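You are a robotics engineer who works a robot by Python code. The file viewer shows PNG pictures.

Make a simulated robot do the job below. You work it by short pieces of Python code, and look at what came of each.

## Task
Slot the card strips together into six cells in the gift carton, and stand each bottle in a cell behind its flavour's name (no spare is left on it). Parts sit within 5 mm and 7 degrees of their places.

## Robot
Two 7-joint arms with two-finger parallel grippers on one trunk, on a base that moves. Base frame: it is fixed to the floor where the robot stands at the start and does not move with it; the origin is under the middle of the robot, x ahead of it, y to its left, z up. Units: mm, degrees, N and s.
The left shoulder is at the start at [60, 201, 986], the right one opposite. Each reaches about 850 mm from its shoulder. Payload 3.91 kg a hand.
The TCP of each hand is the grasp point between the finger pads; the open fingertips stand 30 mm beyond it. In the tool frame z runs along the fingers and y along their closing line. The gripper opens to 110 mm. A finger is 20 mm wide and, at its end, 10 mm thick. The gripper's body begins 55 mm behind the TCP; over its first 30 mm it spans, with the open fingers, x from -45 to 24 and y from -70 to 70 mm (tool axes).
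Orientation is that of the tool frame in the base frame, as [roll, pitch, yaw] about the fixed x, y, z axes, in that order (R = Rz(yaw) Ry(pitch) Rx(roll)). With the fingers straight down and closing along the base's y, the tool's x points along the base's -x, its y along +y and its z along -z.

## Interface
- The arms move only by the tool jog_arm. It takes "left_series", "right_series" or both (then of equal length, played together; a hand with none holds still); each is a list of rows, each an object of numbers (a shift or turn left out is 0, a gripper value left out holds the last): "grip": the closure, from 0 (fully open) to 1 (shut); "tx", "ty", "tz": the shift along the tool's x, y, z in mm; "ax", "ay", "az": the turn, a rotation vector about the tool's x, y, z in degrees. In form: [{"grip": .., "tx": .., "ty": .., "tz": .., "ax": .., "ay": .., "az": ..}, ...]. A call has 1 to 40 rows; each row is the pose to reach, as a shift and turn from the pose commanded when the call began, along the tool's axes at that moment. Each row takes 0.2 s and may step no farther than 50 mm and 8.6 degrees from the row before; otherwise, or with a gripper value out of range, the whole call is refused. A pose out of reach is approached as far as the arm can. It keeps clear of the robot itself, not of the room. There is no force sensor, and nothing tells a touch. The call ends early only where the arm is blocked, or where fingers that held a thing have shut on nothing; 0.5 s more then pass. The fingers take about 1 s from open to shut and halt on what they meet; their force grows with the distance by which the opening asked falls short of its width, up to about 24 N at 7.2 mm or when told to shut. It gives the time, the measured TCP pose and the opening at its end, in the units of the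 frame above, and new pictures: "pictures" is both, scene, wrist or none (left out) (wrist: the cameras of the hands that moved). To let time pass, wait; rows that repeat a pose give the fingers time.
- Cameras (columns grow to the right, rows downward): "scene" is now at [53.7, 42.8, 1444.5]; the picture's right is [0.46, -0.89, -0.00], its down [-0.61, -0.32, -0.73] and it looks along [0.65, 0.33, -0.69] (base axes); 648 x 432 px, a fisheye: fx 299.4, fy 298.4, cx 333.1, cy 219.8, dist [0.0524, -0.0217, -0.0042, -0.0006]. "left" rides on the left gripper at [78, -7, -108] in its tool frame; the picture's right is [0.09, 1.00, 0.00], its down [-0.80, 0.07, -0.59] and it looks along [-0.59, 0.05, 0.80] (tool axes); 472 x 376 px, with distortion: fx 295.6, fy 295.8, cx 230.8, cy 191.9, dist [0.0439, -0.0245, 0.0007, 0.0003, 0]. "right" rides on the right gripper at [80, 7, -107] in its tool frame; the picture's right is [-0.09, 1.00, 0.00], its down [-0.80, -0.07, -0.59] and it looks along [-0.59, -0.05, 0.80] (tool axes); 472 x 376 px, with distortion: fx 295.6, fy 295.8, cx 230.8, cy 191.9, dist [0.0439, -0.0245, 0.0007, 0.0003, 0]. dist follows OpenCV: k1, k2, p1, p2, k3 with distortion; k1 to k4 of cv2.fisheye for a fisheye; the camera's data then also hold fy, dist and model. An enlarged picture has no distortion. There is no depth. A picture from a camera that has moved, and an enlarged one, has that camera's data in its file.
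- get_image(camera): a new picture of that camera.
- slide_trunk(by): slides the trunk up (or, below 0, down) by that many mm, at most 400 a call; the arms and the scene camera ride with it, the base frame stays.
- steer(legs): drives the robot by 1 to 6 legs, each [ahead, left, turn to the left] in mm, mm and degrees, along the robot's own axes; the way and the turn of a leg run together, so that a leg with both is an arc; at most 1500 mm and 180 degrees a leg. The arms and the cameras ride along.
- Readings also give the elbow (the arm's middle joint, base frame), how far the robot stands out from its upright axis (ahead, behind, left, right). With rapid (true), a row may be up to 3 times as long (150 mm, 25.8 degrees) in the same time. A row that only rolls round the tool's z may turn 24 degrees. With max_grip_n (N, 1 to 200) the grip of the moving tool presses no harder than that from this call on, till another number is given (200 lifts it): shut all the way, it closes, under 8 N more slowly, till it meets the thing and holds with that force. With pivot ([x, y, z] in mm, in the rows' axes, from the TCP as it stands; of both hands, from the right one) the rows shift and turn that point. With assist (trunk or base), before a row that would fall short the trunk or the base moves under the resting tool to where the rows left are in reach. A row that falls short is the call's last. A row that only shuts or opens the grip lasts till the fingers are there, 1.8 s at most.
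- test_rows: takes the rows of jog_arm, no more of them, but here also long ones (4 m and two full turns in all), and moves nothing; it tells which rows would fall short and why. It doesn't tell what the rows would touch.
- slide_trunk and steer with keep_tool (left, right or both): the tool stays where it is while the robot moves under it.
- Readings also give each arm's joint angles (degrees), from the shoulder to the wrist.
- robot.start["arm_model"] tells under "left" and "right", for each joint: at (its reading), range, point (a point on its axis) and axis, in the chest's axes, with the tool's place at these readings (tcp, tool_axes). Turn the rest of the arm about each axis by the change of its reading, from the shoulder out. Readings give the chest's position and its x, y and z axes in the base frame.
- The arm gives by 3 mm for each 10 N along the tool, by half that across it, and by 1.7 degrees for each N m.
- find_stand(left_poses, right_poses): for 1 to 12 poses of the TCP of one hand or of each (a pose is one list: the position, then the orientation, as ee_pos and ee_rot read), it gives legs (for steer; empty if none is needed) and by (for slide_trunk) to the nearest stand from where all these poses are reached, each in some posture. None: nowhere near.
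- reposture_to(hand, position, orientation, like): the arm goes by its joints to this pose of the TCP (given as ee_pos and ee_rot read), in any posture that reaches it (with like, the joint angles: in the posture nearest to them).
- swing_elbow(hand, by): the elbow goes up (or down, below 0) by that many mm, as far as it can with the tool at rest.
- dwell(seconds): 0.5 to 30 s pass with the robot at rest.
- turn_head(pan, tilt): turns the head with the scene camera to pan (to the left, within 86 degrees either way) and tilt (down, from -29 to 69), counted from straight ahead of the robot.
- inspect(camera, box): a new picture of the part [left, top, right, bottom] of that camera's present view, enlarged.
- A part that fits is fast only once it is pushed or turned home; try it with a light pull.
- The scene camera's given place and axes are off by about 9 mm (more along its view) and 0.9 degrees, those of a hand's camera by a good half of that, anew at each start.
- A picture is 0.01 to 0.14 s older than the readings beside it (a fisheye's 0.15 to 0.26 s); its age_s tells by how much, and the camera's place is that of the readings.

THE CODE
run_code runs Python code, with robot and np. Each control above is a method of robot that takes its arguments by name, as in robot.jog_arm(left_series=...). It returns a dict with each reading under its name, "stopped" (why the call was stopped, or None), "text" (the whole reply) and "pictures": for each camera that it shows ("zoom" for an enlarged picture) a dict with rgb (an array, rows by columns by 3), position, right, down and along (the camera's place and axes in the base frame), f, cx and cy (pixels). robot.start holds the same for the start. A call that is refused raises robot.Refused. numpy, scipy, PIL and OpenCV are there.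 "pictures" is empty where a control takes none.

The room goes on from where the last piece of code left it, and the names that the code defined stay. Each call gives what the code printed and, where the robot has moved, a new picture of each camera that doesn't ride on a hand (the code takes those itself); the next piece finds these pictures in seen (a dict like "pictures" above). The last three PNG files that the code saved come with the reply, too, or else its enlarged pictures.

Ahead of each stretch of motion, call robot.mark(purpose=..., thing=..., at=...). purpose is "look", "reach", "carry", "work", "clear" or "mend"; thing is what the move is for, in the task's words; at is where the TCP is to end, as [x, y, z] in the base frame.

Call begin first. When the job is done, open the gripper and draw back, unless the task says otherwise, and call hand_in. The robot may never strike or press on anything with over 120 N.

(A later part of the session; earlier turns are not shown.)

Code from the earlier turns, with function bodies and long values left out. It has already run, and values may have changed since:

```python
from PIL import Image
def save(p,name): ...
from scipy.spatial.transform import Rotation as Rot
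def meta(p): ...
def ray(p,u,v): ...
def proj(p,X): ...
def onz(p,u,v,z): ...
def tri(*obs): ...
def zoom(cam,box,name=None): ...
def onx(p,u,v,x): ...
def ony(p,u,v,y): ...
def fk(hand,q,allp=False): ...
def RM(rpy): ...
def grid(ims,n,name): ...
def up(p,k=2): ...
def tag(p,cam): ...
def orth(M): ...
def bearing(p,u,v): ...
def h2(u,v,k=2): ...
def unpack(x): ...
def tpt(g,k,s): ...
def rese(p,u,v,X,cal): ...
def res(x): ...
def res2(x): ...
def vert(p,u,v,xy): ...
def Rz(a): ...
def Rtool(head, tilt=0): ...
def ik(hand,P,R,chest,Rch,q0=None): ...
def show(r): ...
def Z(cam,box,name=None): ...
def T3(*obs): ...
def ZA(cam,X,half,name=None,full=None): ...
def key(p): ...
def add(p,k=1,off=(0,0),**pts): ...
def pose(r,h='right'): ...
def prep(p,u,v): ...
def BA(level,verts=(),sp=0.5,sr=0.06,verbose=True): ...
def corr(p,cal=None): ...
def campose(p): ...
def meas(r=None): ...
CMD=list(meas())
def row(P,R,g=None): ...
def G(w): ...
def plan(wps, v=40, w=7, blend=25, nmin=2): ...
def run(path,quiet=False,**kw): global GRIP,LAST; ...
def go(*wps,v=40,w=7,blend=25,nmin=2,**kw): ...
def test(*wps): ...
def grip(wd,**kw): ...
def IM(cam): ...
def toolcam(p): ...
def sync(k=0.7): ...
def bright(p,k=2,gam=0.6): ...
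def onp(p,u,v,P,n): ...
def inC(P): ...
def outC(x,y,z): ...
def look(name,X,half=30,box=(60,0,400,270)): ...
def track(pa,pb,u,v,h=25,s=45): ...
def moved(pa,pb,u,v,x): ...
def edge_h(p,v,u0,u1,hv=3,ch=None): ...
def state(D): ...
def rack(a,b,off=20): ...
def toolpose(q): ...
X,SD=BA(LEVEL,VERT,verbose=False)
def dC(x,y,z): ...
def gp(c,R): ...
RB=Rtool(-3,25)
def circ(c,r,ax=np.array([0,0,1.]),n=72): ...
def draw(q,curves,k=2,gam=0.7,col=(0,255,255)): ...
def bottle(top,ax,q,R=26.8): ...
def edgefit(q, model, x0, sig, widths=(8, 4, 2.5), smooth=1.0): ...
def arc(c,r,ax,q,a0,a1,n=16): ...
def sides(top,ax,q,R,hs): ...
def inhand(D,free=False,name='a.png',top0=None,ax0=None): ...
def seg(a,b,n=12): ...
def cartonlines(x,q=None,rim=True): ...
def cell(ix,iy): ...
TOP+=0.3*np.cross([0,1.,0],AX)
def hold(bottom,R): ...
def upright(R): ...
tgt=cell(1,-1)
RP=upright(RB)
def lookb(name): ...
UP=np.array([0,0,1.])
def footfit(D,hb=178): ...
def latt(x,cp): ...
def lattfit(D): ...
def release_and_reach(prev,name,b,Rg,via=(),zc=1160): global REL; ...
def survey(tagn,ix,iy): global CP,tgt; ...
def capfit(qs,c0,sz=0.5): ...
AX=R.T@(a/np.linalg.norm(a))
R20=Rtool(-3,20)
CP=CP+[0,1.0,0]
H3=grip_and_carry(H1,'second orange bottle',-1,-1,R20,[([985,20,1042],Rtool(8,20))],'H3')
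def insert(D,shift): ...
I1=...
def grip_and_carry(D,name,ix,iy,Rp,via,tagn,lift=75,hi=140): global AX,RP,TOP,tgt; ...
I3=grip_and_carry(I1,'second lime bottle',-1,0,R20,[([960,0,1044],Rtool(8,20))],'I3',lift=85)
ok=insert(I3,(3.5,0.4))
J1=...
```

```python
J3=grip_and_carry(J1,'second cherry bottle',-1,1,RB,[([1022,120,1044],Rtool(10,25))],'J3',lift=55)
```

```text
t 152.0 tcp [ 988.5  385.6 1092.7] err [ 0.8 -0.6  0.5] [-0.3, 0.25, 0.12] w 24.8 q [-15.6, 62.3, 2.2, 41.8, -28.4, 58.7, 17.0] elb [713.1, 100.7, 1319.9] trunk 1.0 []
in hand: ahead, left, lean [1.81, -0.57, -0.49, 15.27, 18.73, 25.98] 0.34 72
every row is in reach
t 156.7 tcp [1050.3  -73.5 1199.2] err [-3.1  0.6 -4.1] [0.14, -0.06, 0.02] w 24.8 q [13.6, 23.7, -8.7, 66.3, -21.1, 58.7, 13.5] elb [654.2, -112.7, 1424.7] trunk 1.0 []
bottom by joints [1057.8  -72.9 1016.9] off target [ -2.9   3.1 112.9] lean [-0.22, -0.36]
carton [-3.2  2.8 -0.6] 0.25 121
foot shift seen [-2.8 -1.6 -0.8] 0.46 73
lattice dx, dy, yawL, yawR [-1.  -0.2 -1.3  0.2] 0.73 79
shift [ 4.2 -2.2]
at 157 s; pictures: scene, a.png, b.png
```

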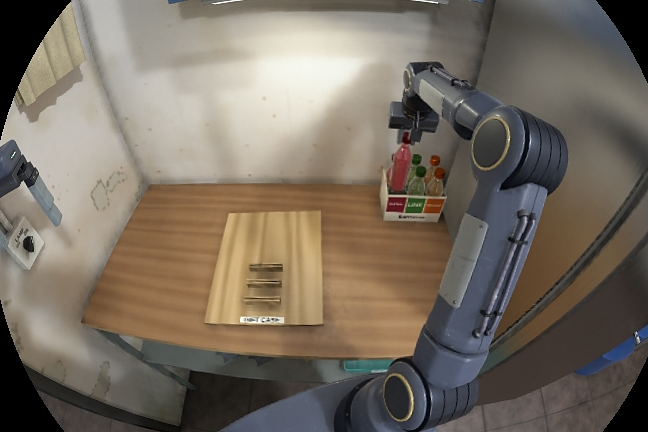

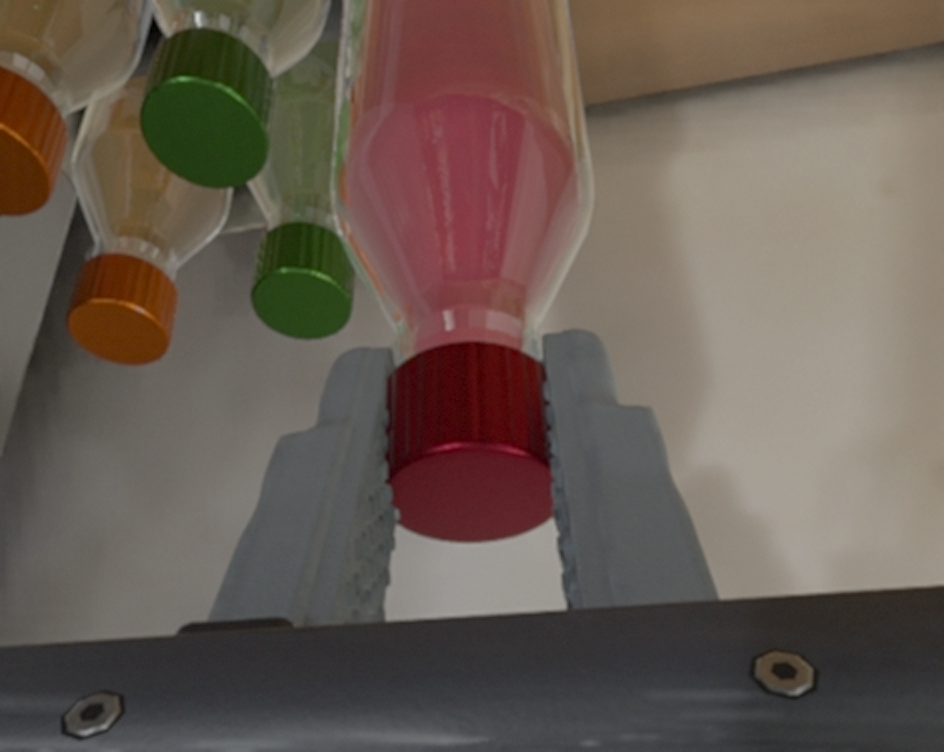

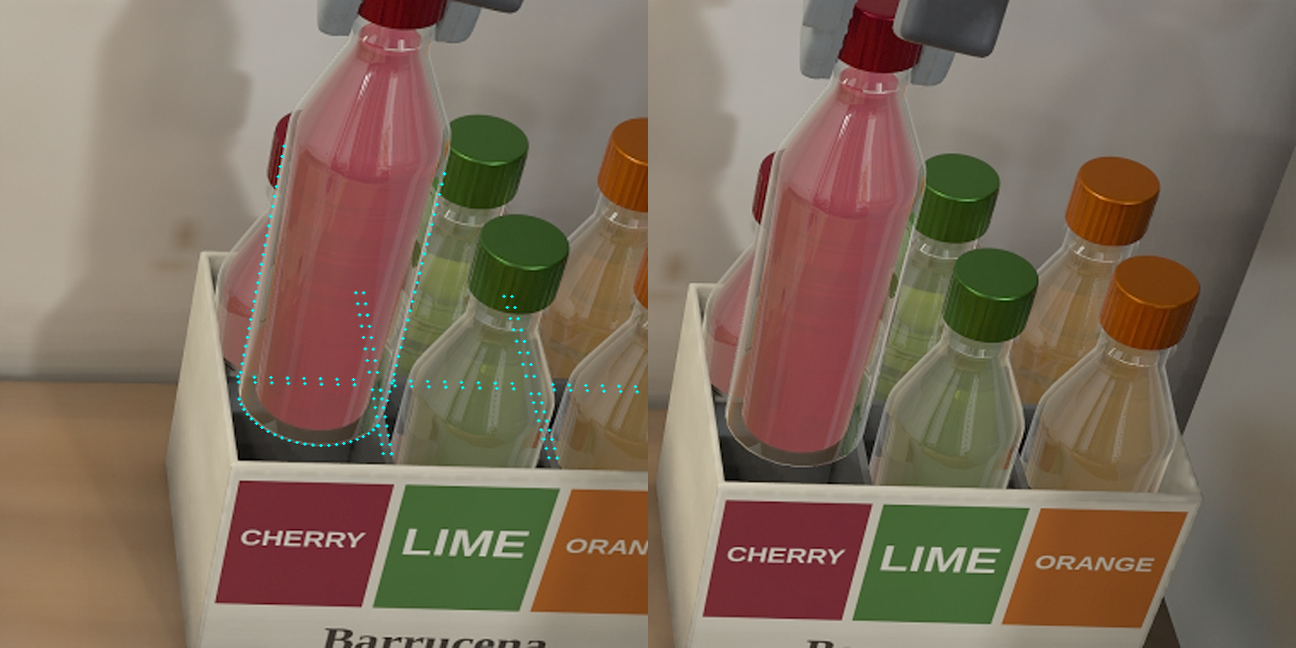

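```python
P,R=J3['pose']; a=R@AX+[1.5/181,0.6/181,0]; AX=R.T@(a/np.linalg.norm(a))
ok=insert(J3,(4.5,-1.6)); print(ok)
if ok:
    end=np.array([930.,-70,1235])
    robot.mark(purpose='clear',thing='second cherry bottle',at=end.tolist())
    grip(44); P0=CMD[0].copy(); R0=CMD[1]
    go((P0+[-15,0,72],R0,44),(end,Rtool(-20,5),110),blend=14)
    K=dict(pose=meas(),z=ZA('right',[1092,-134,1030],100),s=ZA('scene',[1092,-137,1000],42,'b.png'))
    Image.fromarray(bright(K['z'],2,.7)).save('a.png')
```

```text
t 158.3 tcp [1054.5  -75.3 1168.7] err [-2.9  0.1 -3.7] [0.28, 0.11, -0.09] w 24.8 q [15.0, 25.3, -9.1, 68.9, -20.8, 54.1, 13.6] elb [663.8, -113.5, 1418.5] trunk 1.0 []
foot [ 0.3  0.9 82.4] slip px [ 0. -0.]
t 159.8 tcp [1055.4  -75.5 1087.5] err [-2.  -0.1 -2. ] [0.26, 0.1, -0.03] w 24.8 q [17.2, 29.8, -10.5, 76.7, -21.3, 41.4, 15.4] elb [682.6, -109.9, 1402.7] trunk 1.0 []
foot [1.2 0.7 1.2] slip px [-0.1 -0.6]
True
t 160.5 tcp [1055.6  -75.5 1087.6] err [-1.8 -0.1 -1.9] [0.31, -0.45, -0.08] w 44.0 q [17.2, 29.7, -10.5, 77.0, -21.4, 40.7, 15.6] elb [685.6, -110.1, 1403.0] trunk 1.0 []
t 162.7 tcp [ 926.8  -69.9 1232.4] err [-3.2  0.1 -2.6] [0.35, 0.12, -0.18] w 110.1 q [6.3, 13.8, -11.9, 72.6, -18.6, 83.3, 31.6] elb [603.7, -125.5, 1448.4] trunk 1.0 []
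at 163 s; pictures: scene, b.png, a.png
```

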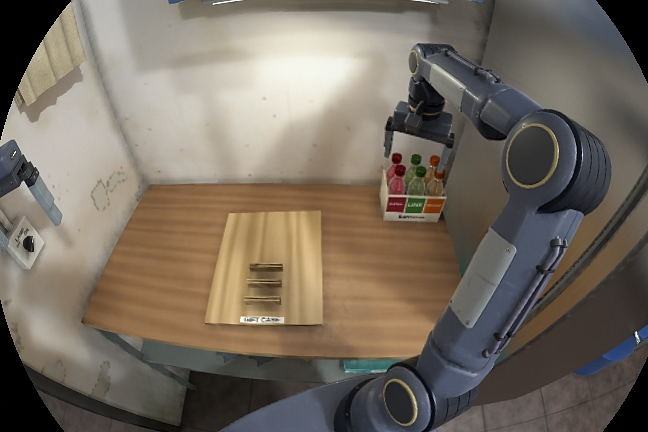

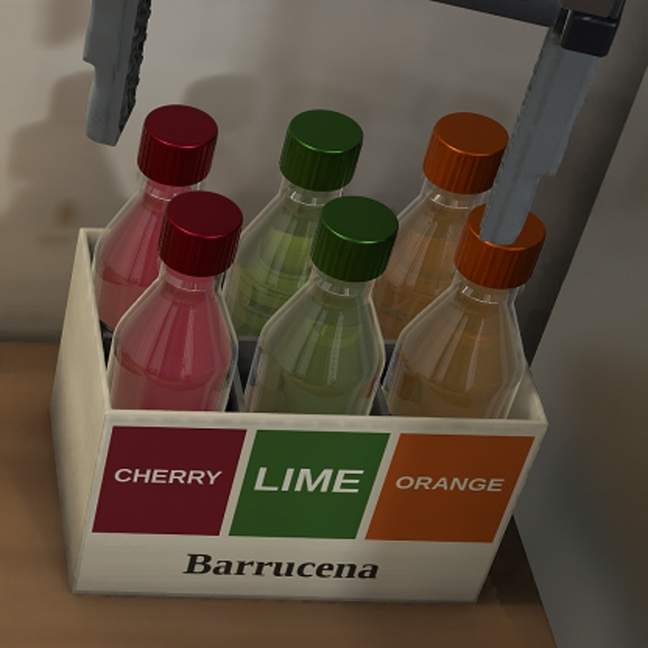

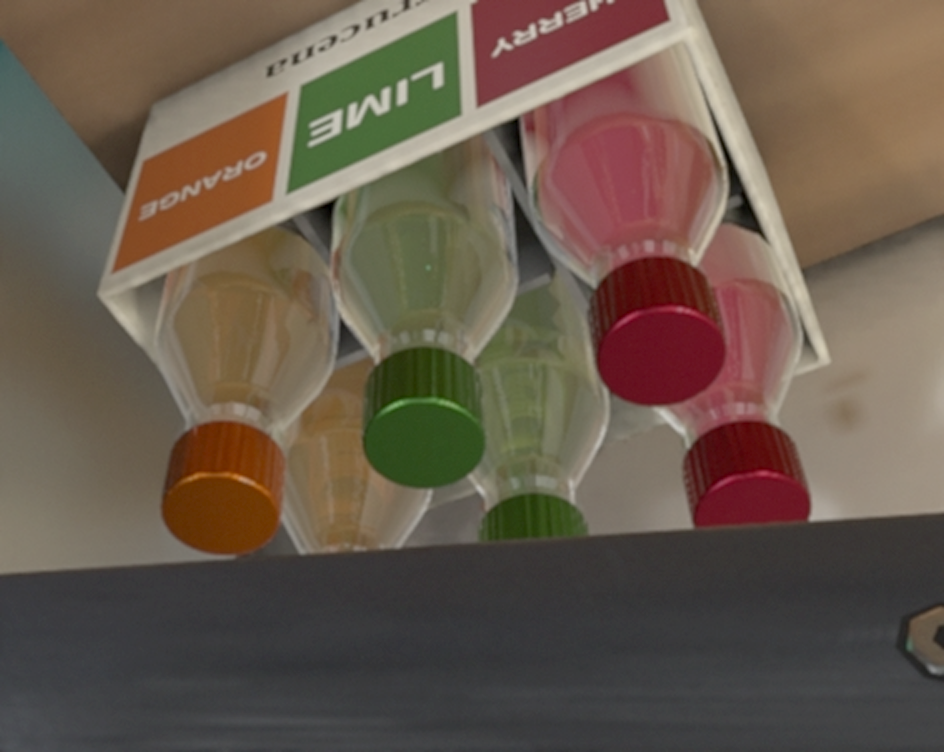

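```python
q=corr(K['s']); x,e,n=edgefit(q,lambda x,q:cartonlines(x,q),CP,np.array([5,5,2.]),(8,4,2.5)); print('carton moved',x,e); CP=x
for ix in (1,-1):
    for iy in (1,0,-1):
        c0=cell(ix,iy)+[0,0,181]; c,e,n=capfit(q,c0,.01); s=f'{ix},{iy} head {c-c0} {e}'
        if ix==-1: c,e,n=capfit(corr(K['z']),c0,.01); s+=f' hand {c-c0} {e}'
        print(s)
t=ZA('scene',[700,260,910],70,'a.png'); print({n:proj(corr(t),X[n])[0].round() for n in ('FL','FR','l1','l2')})
```

```text
carton moved [-3.1  2.9 -0.5] 0.24
1,1 head [ 1.6  2.1 -0. ] 0.24
1,0 head [0.5 1.9 0. ] 0.24
1,-1 head [ 0.9  1.2 -0. ] 0.26
-1,1 head [2.7 0.2 0. ] 0.22 hand [ 2.1  0.4 -0. ] 0.5
-1,0 head [ 1.8 -1.4 -0. ] 0.27 hand [ 1.  -1.1 -0. ] 0.49
-1,-1 head [-0.6  0.9 -0. ] 0.3 hand [-1.4  1.2 -0. ] 0.51
{'FL': array([ 86., 359.]), 'FR': array([590., 340.]), 'l1': array([248., 343.]), 'l2': array([433., 337.])}
at 163 s; pictures: a.png
```

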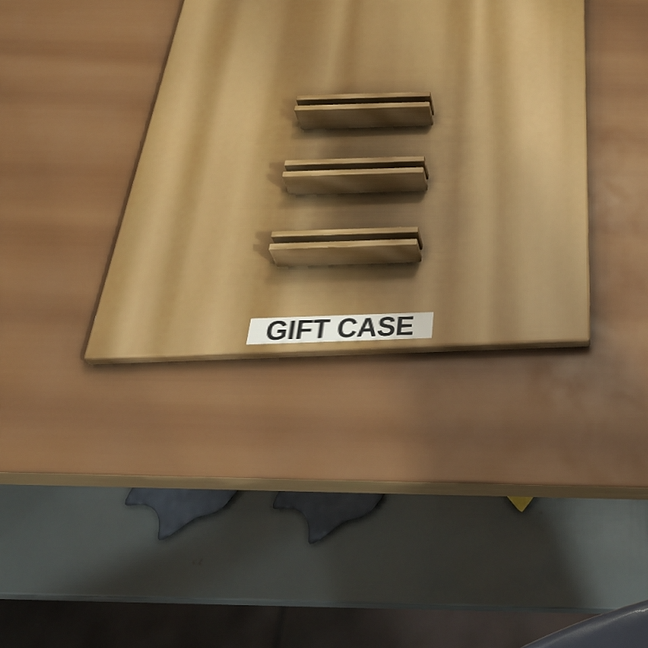

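Request:
hand_in()

```text
Handed in.
```

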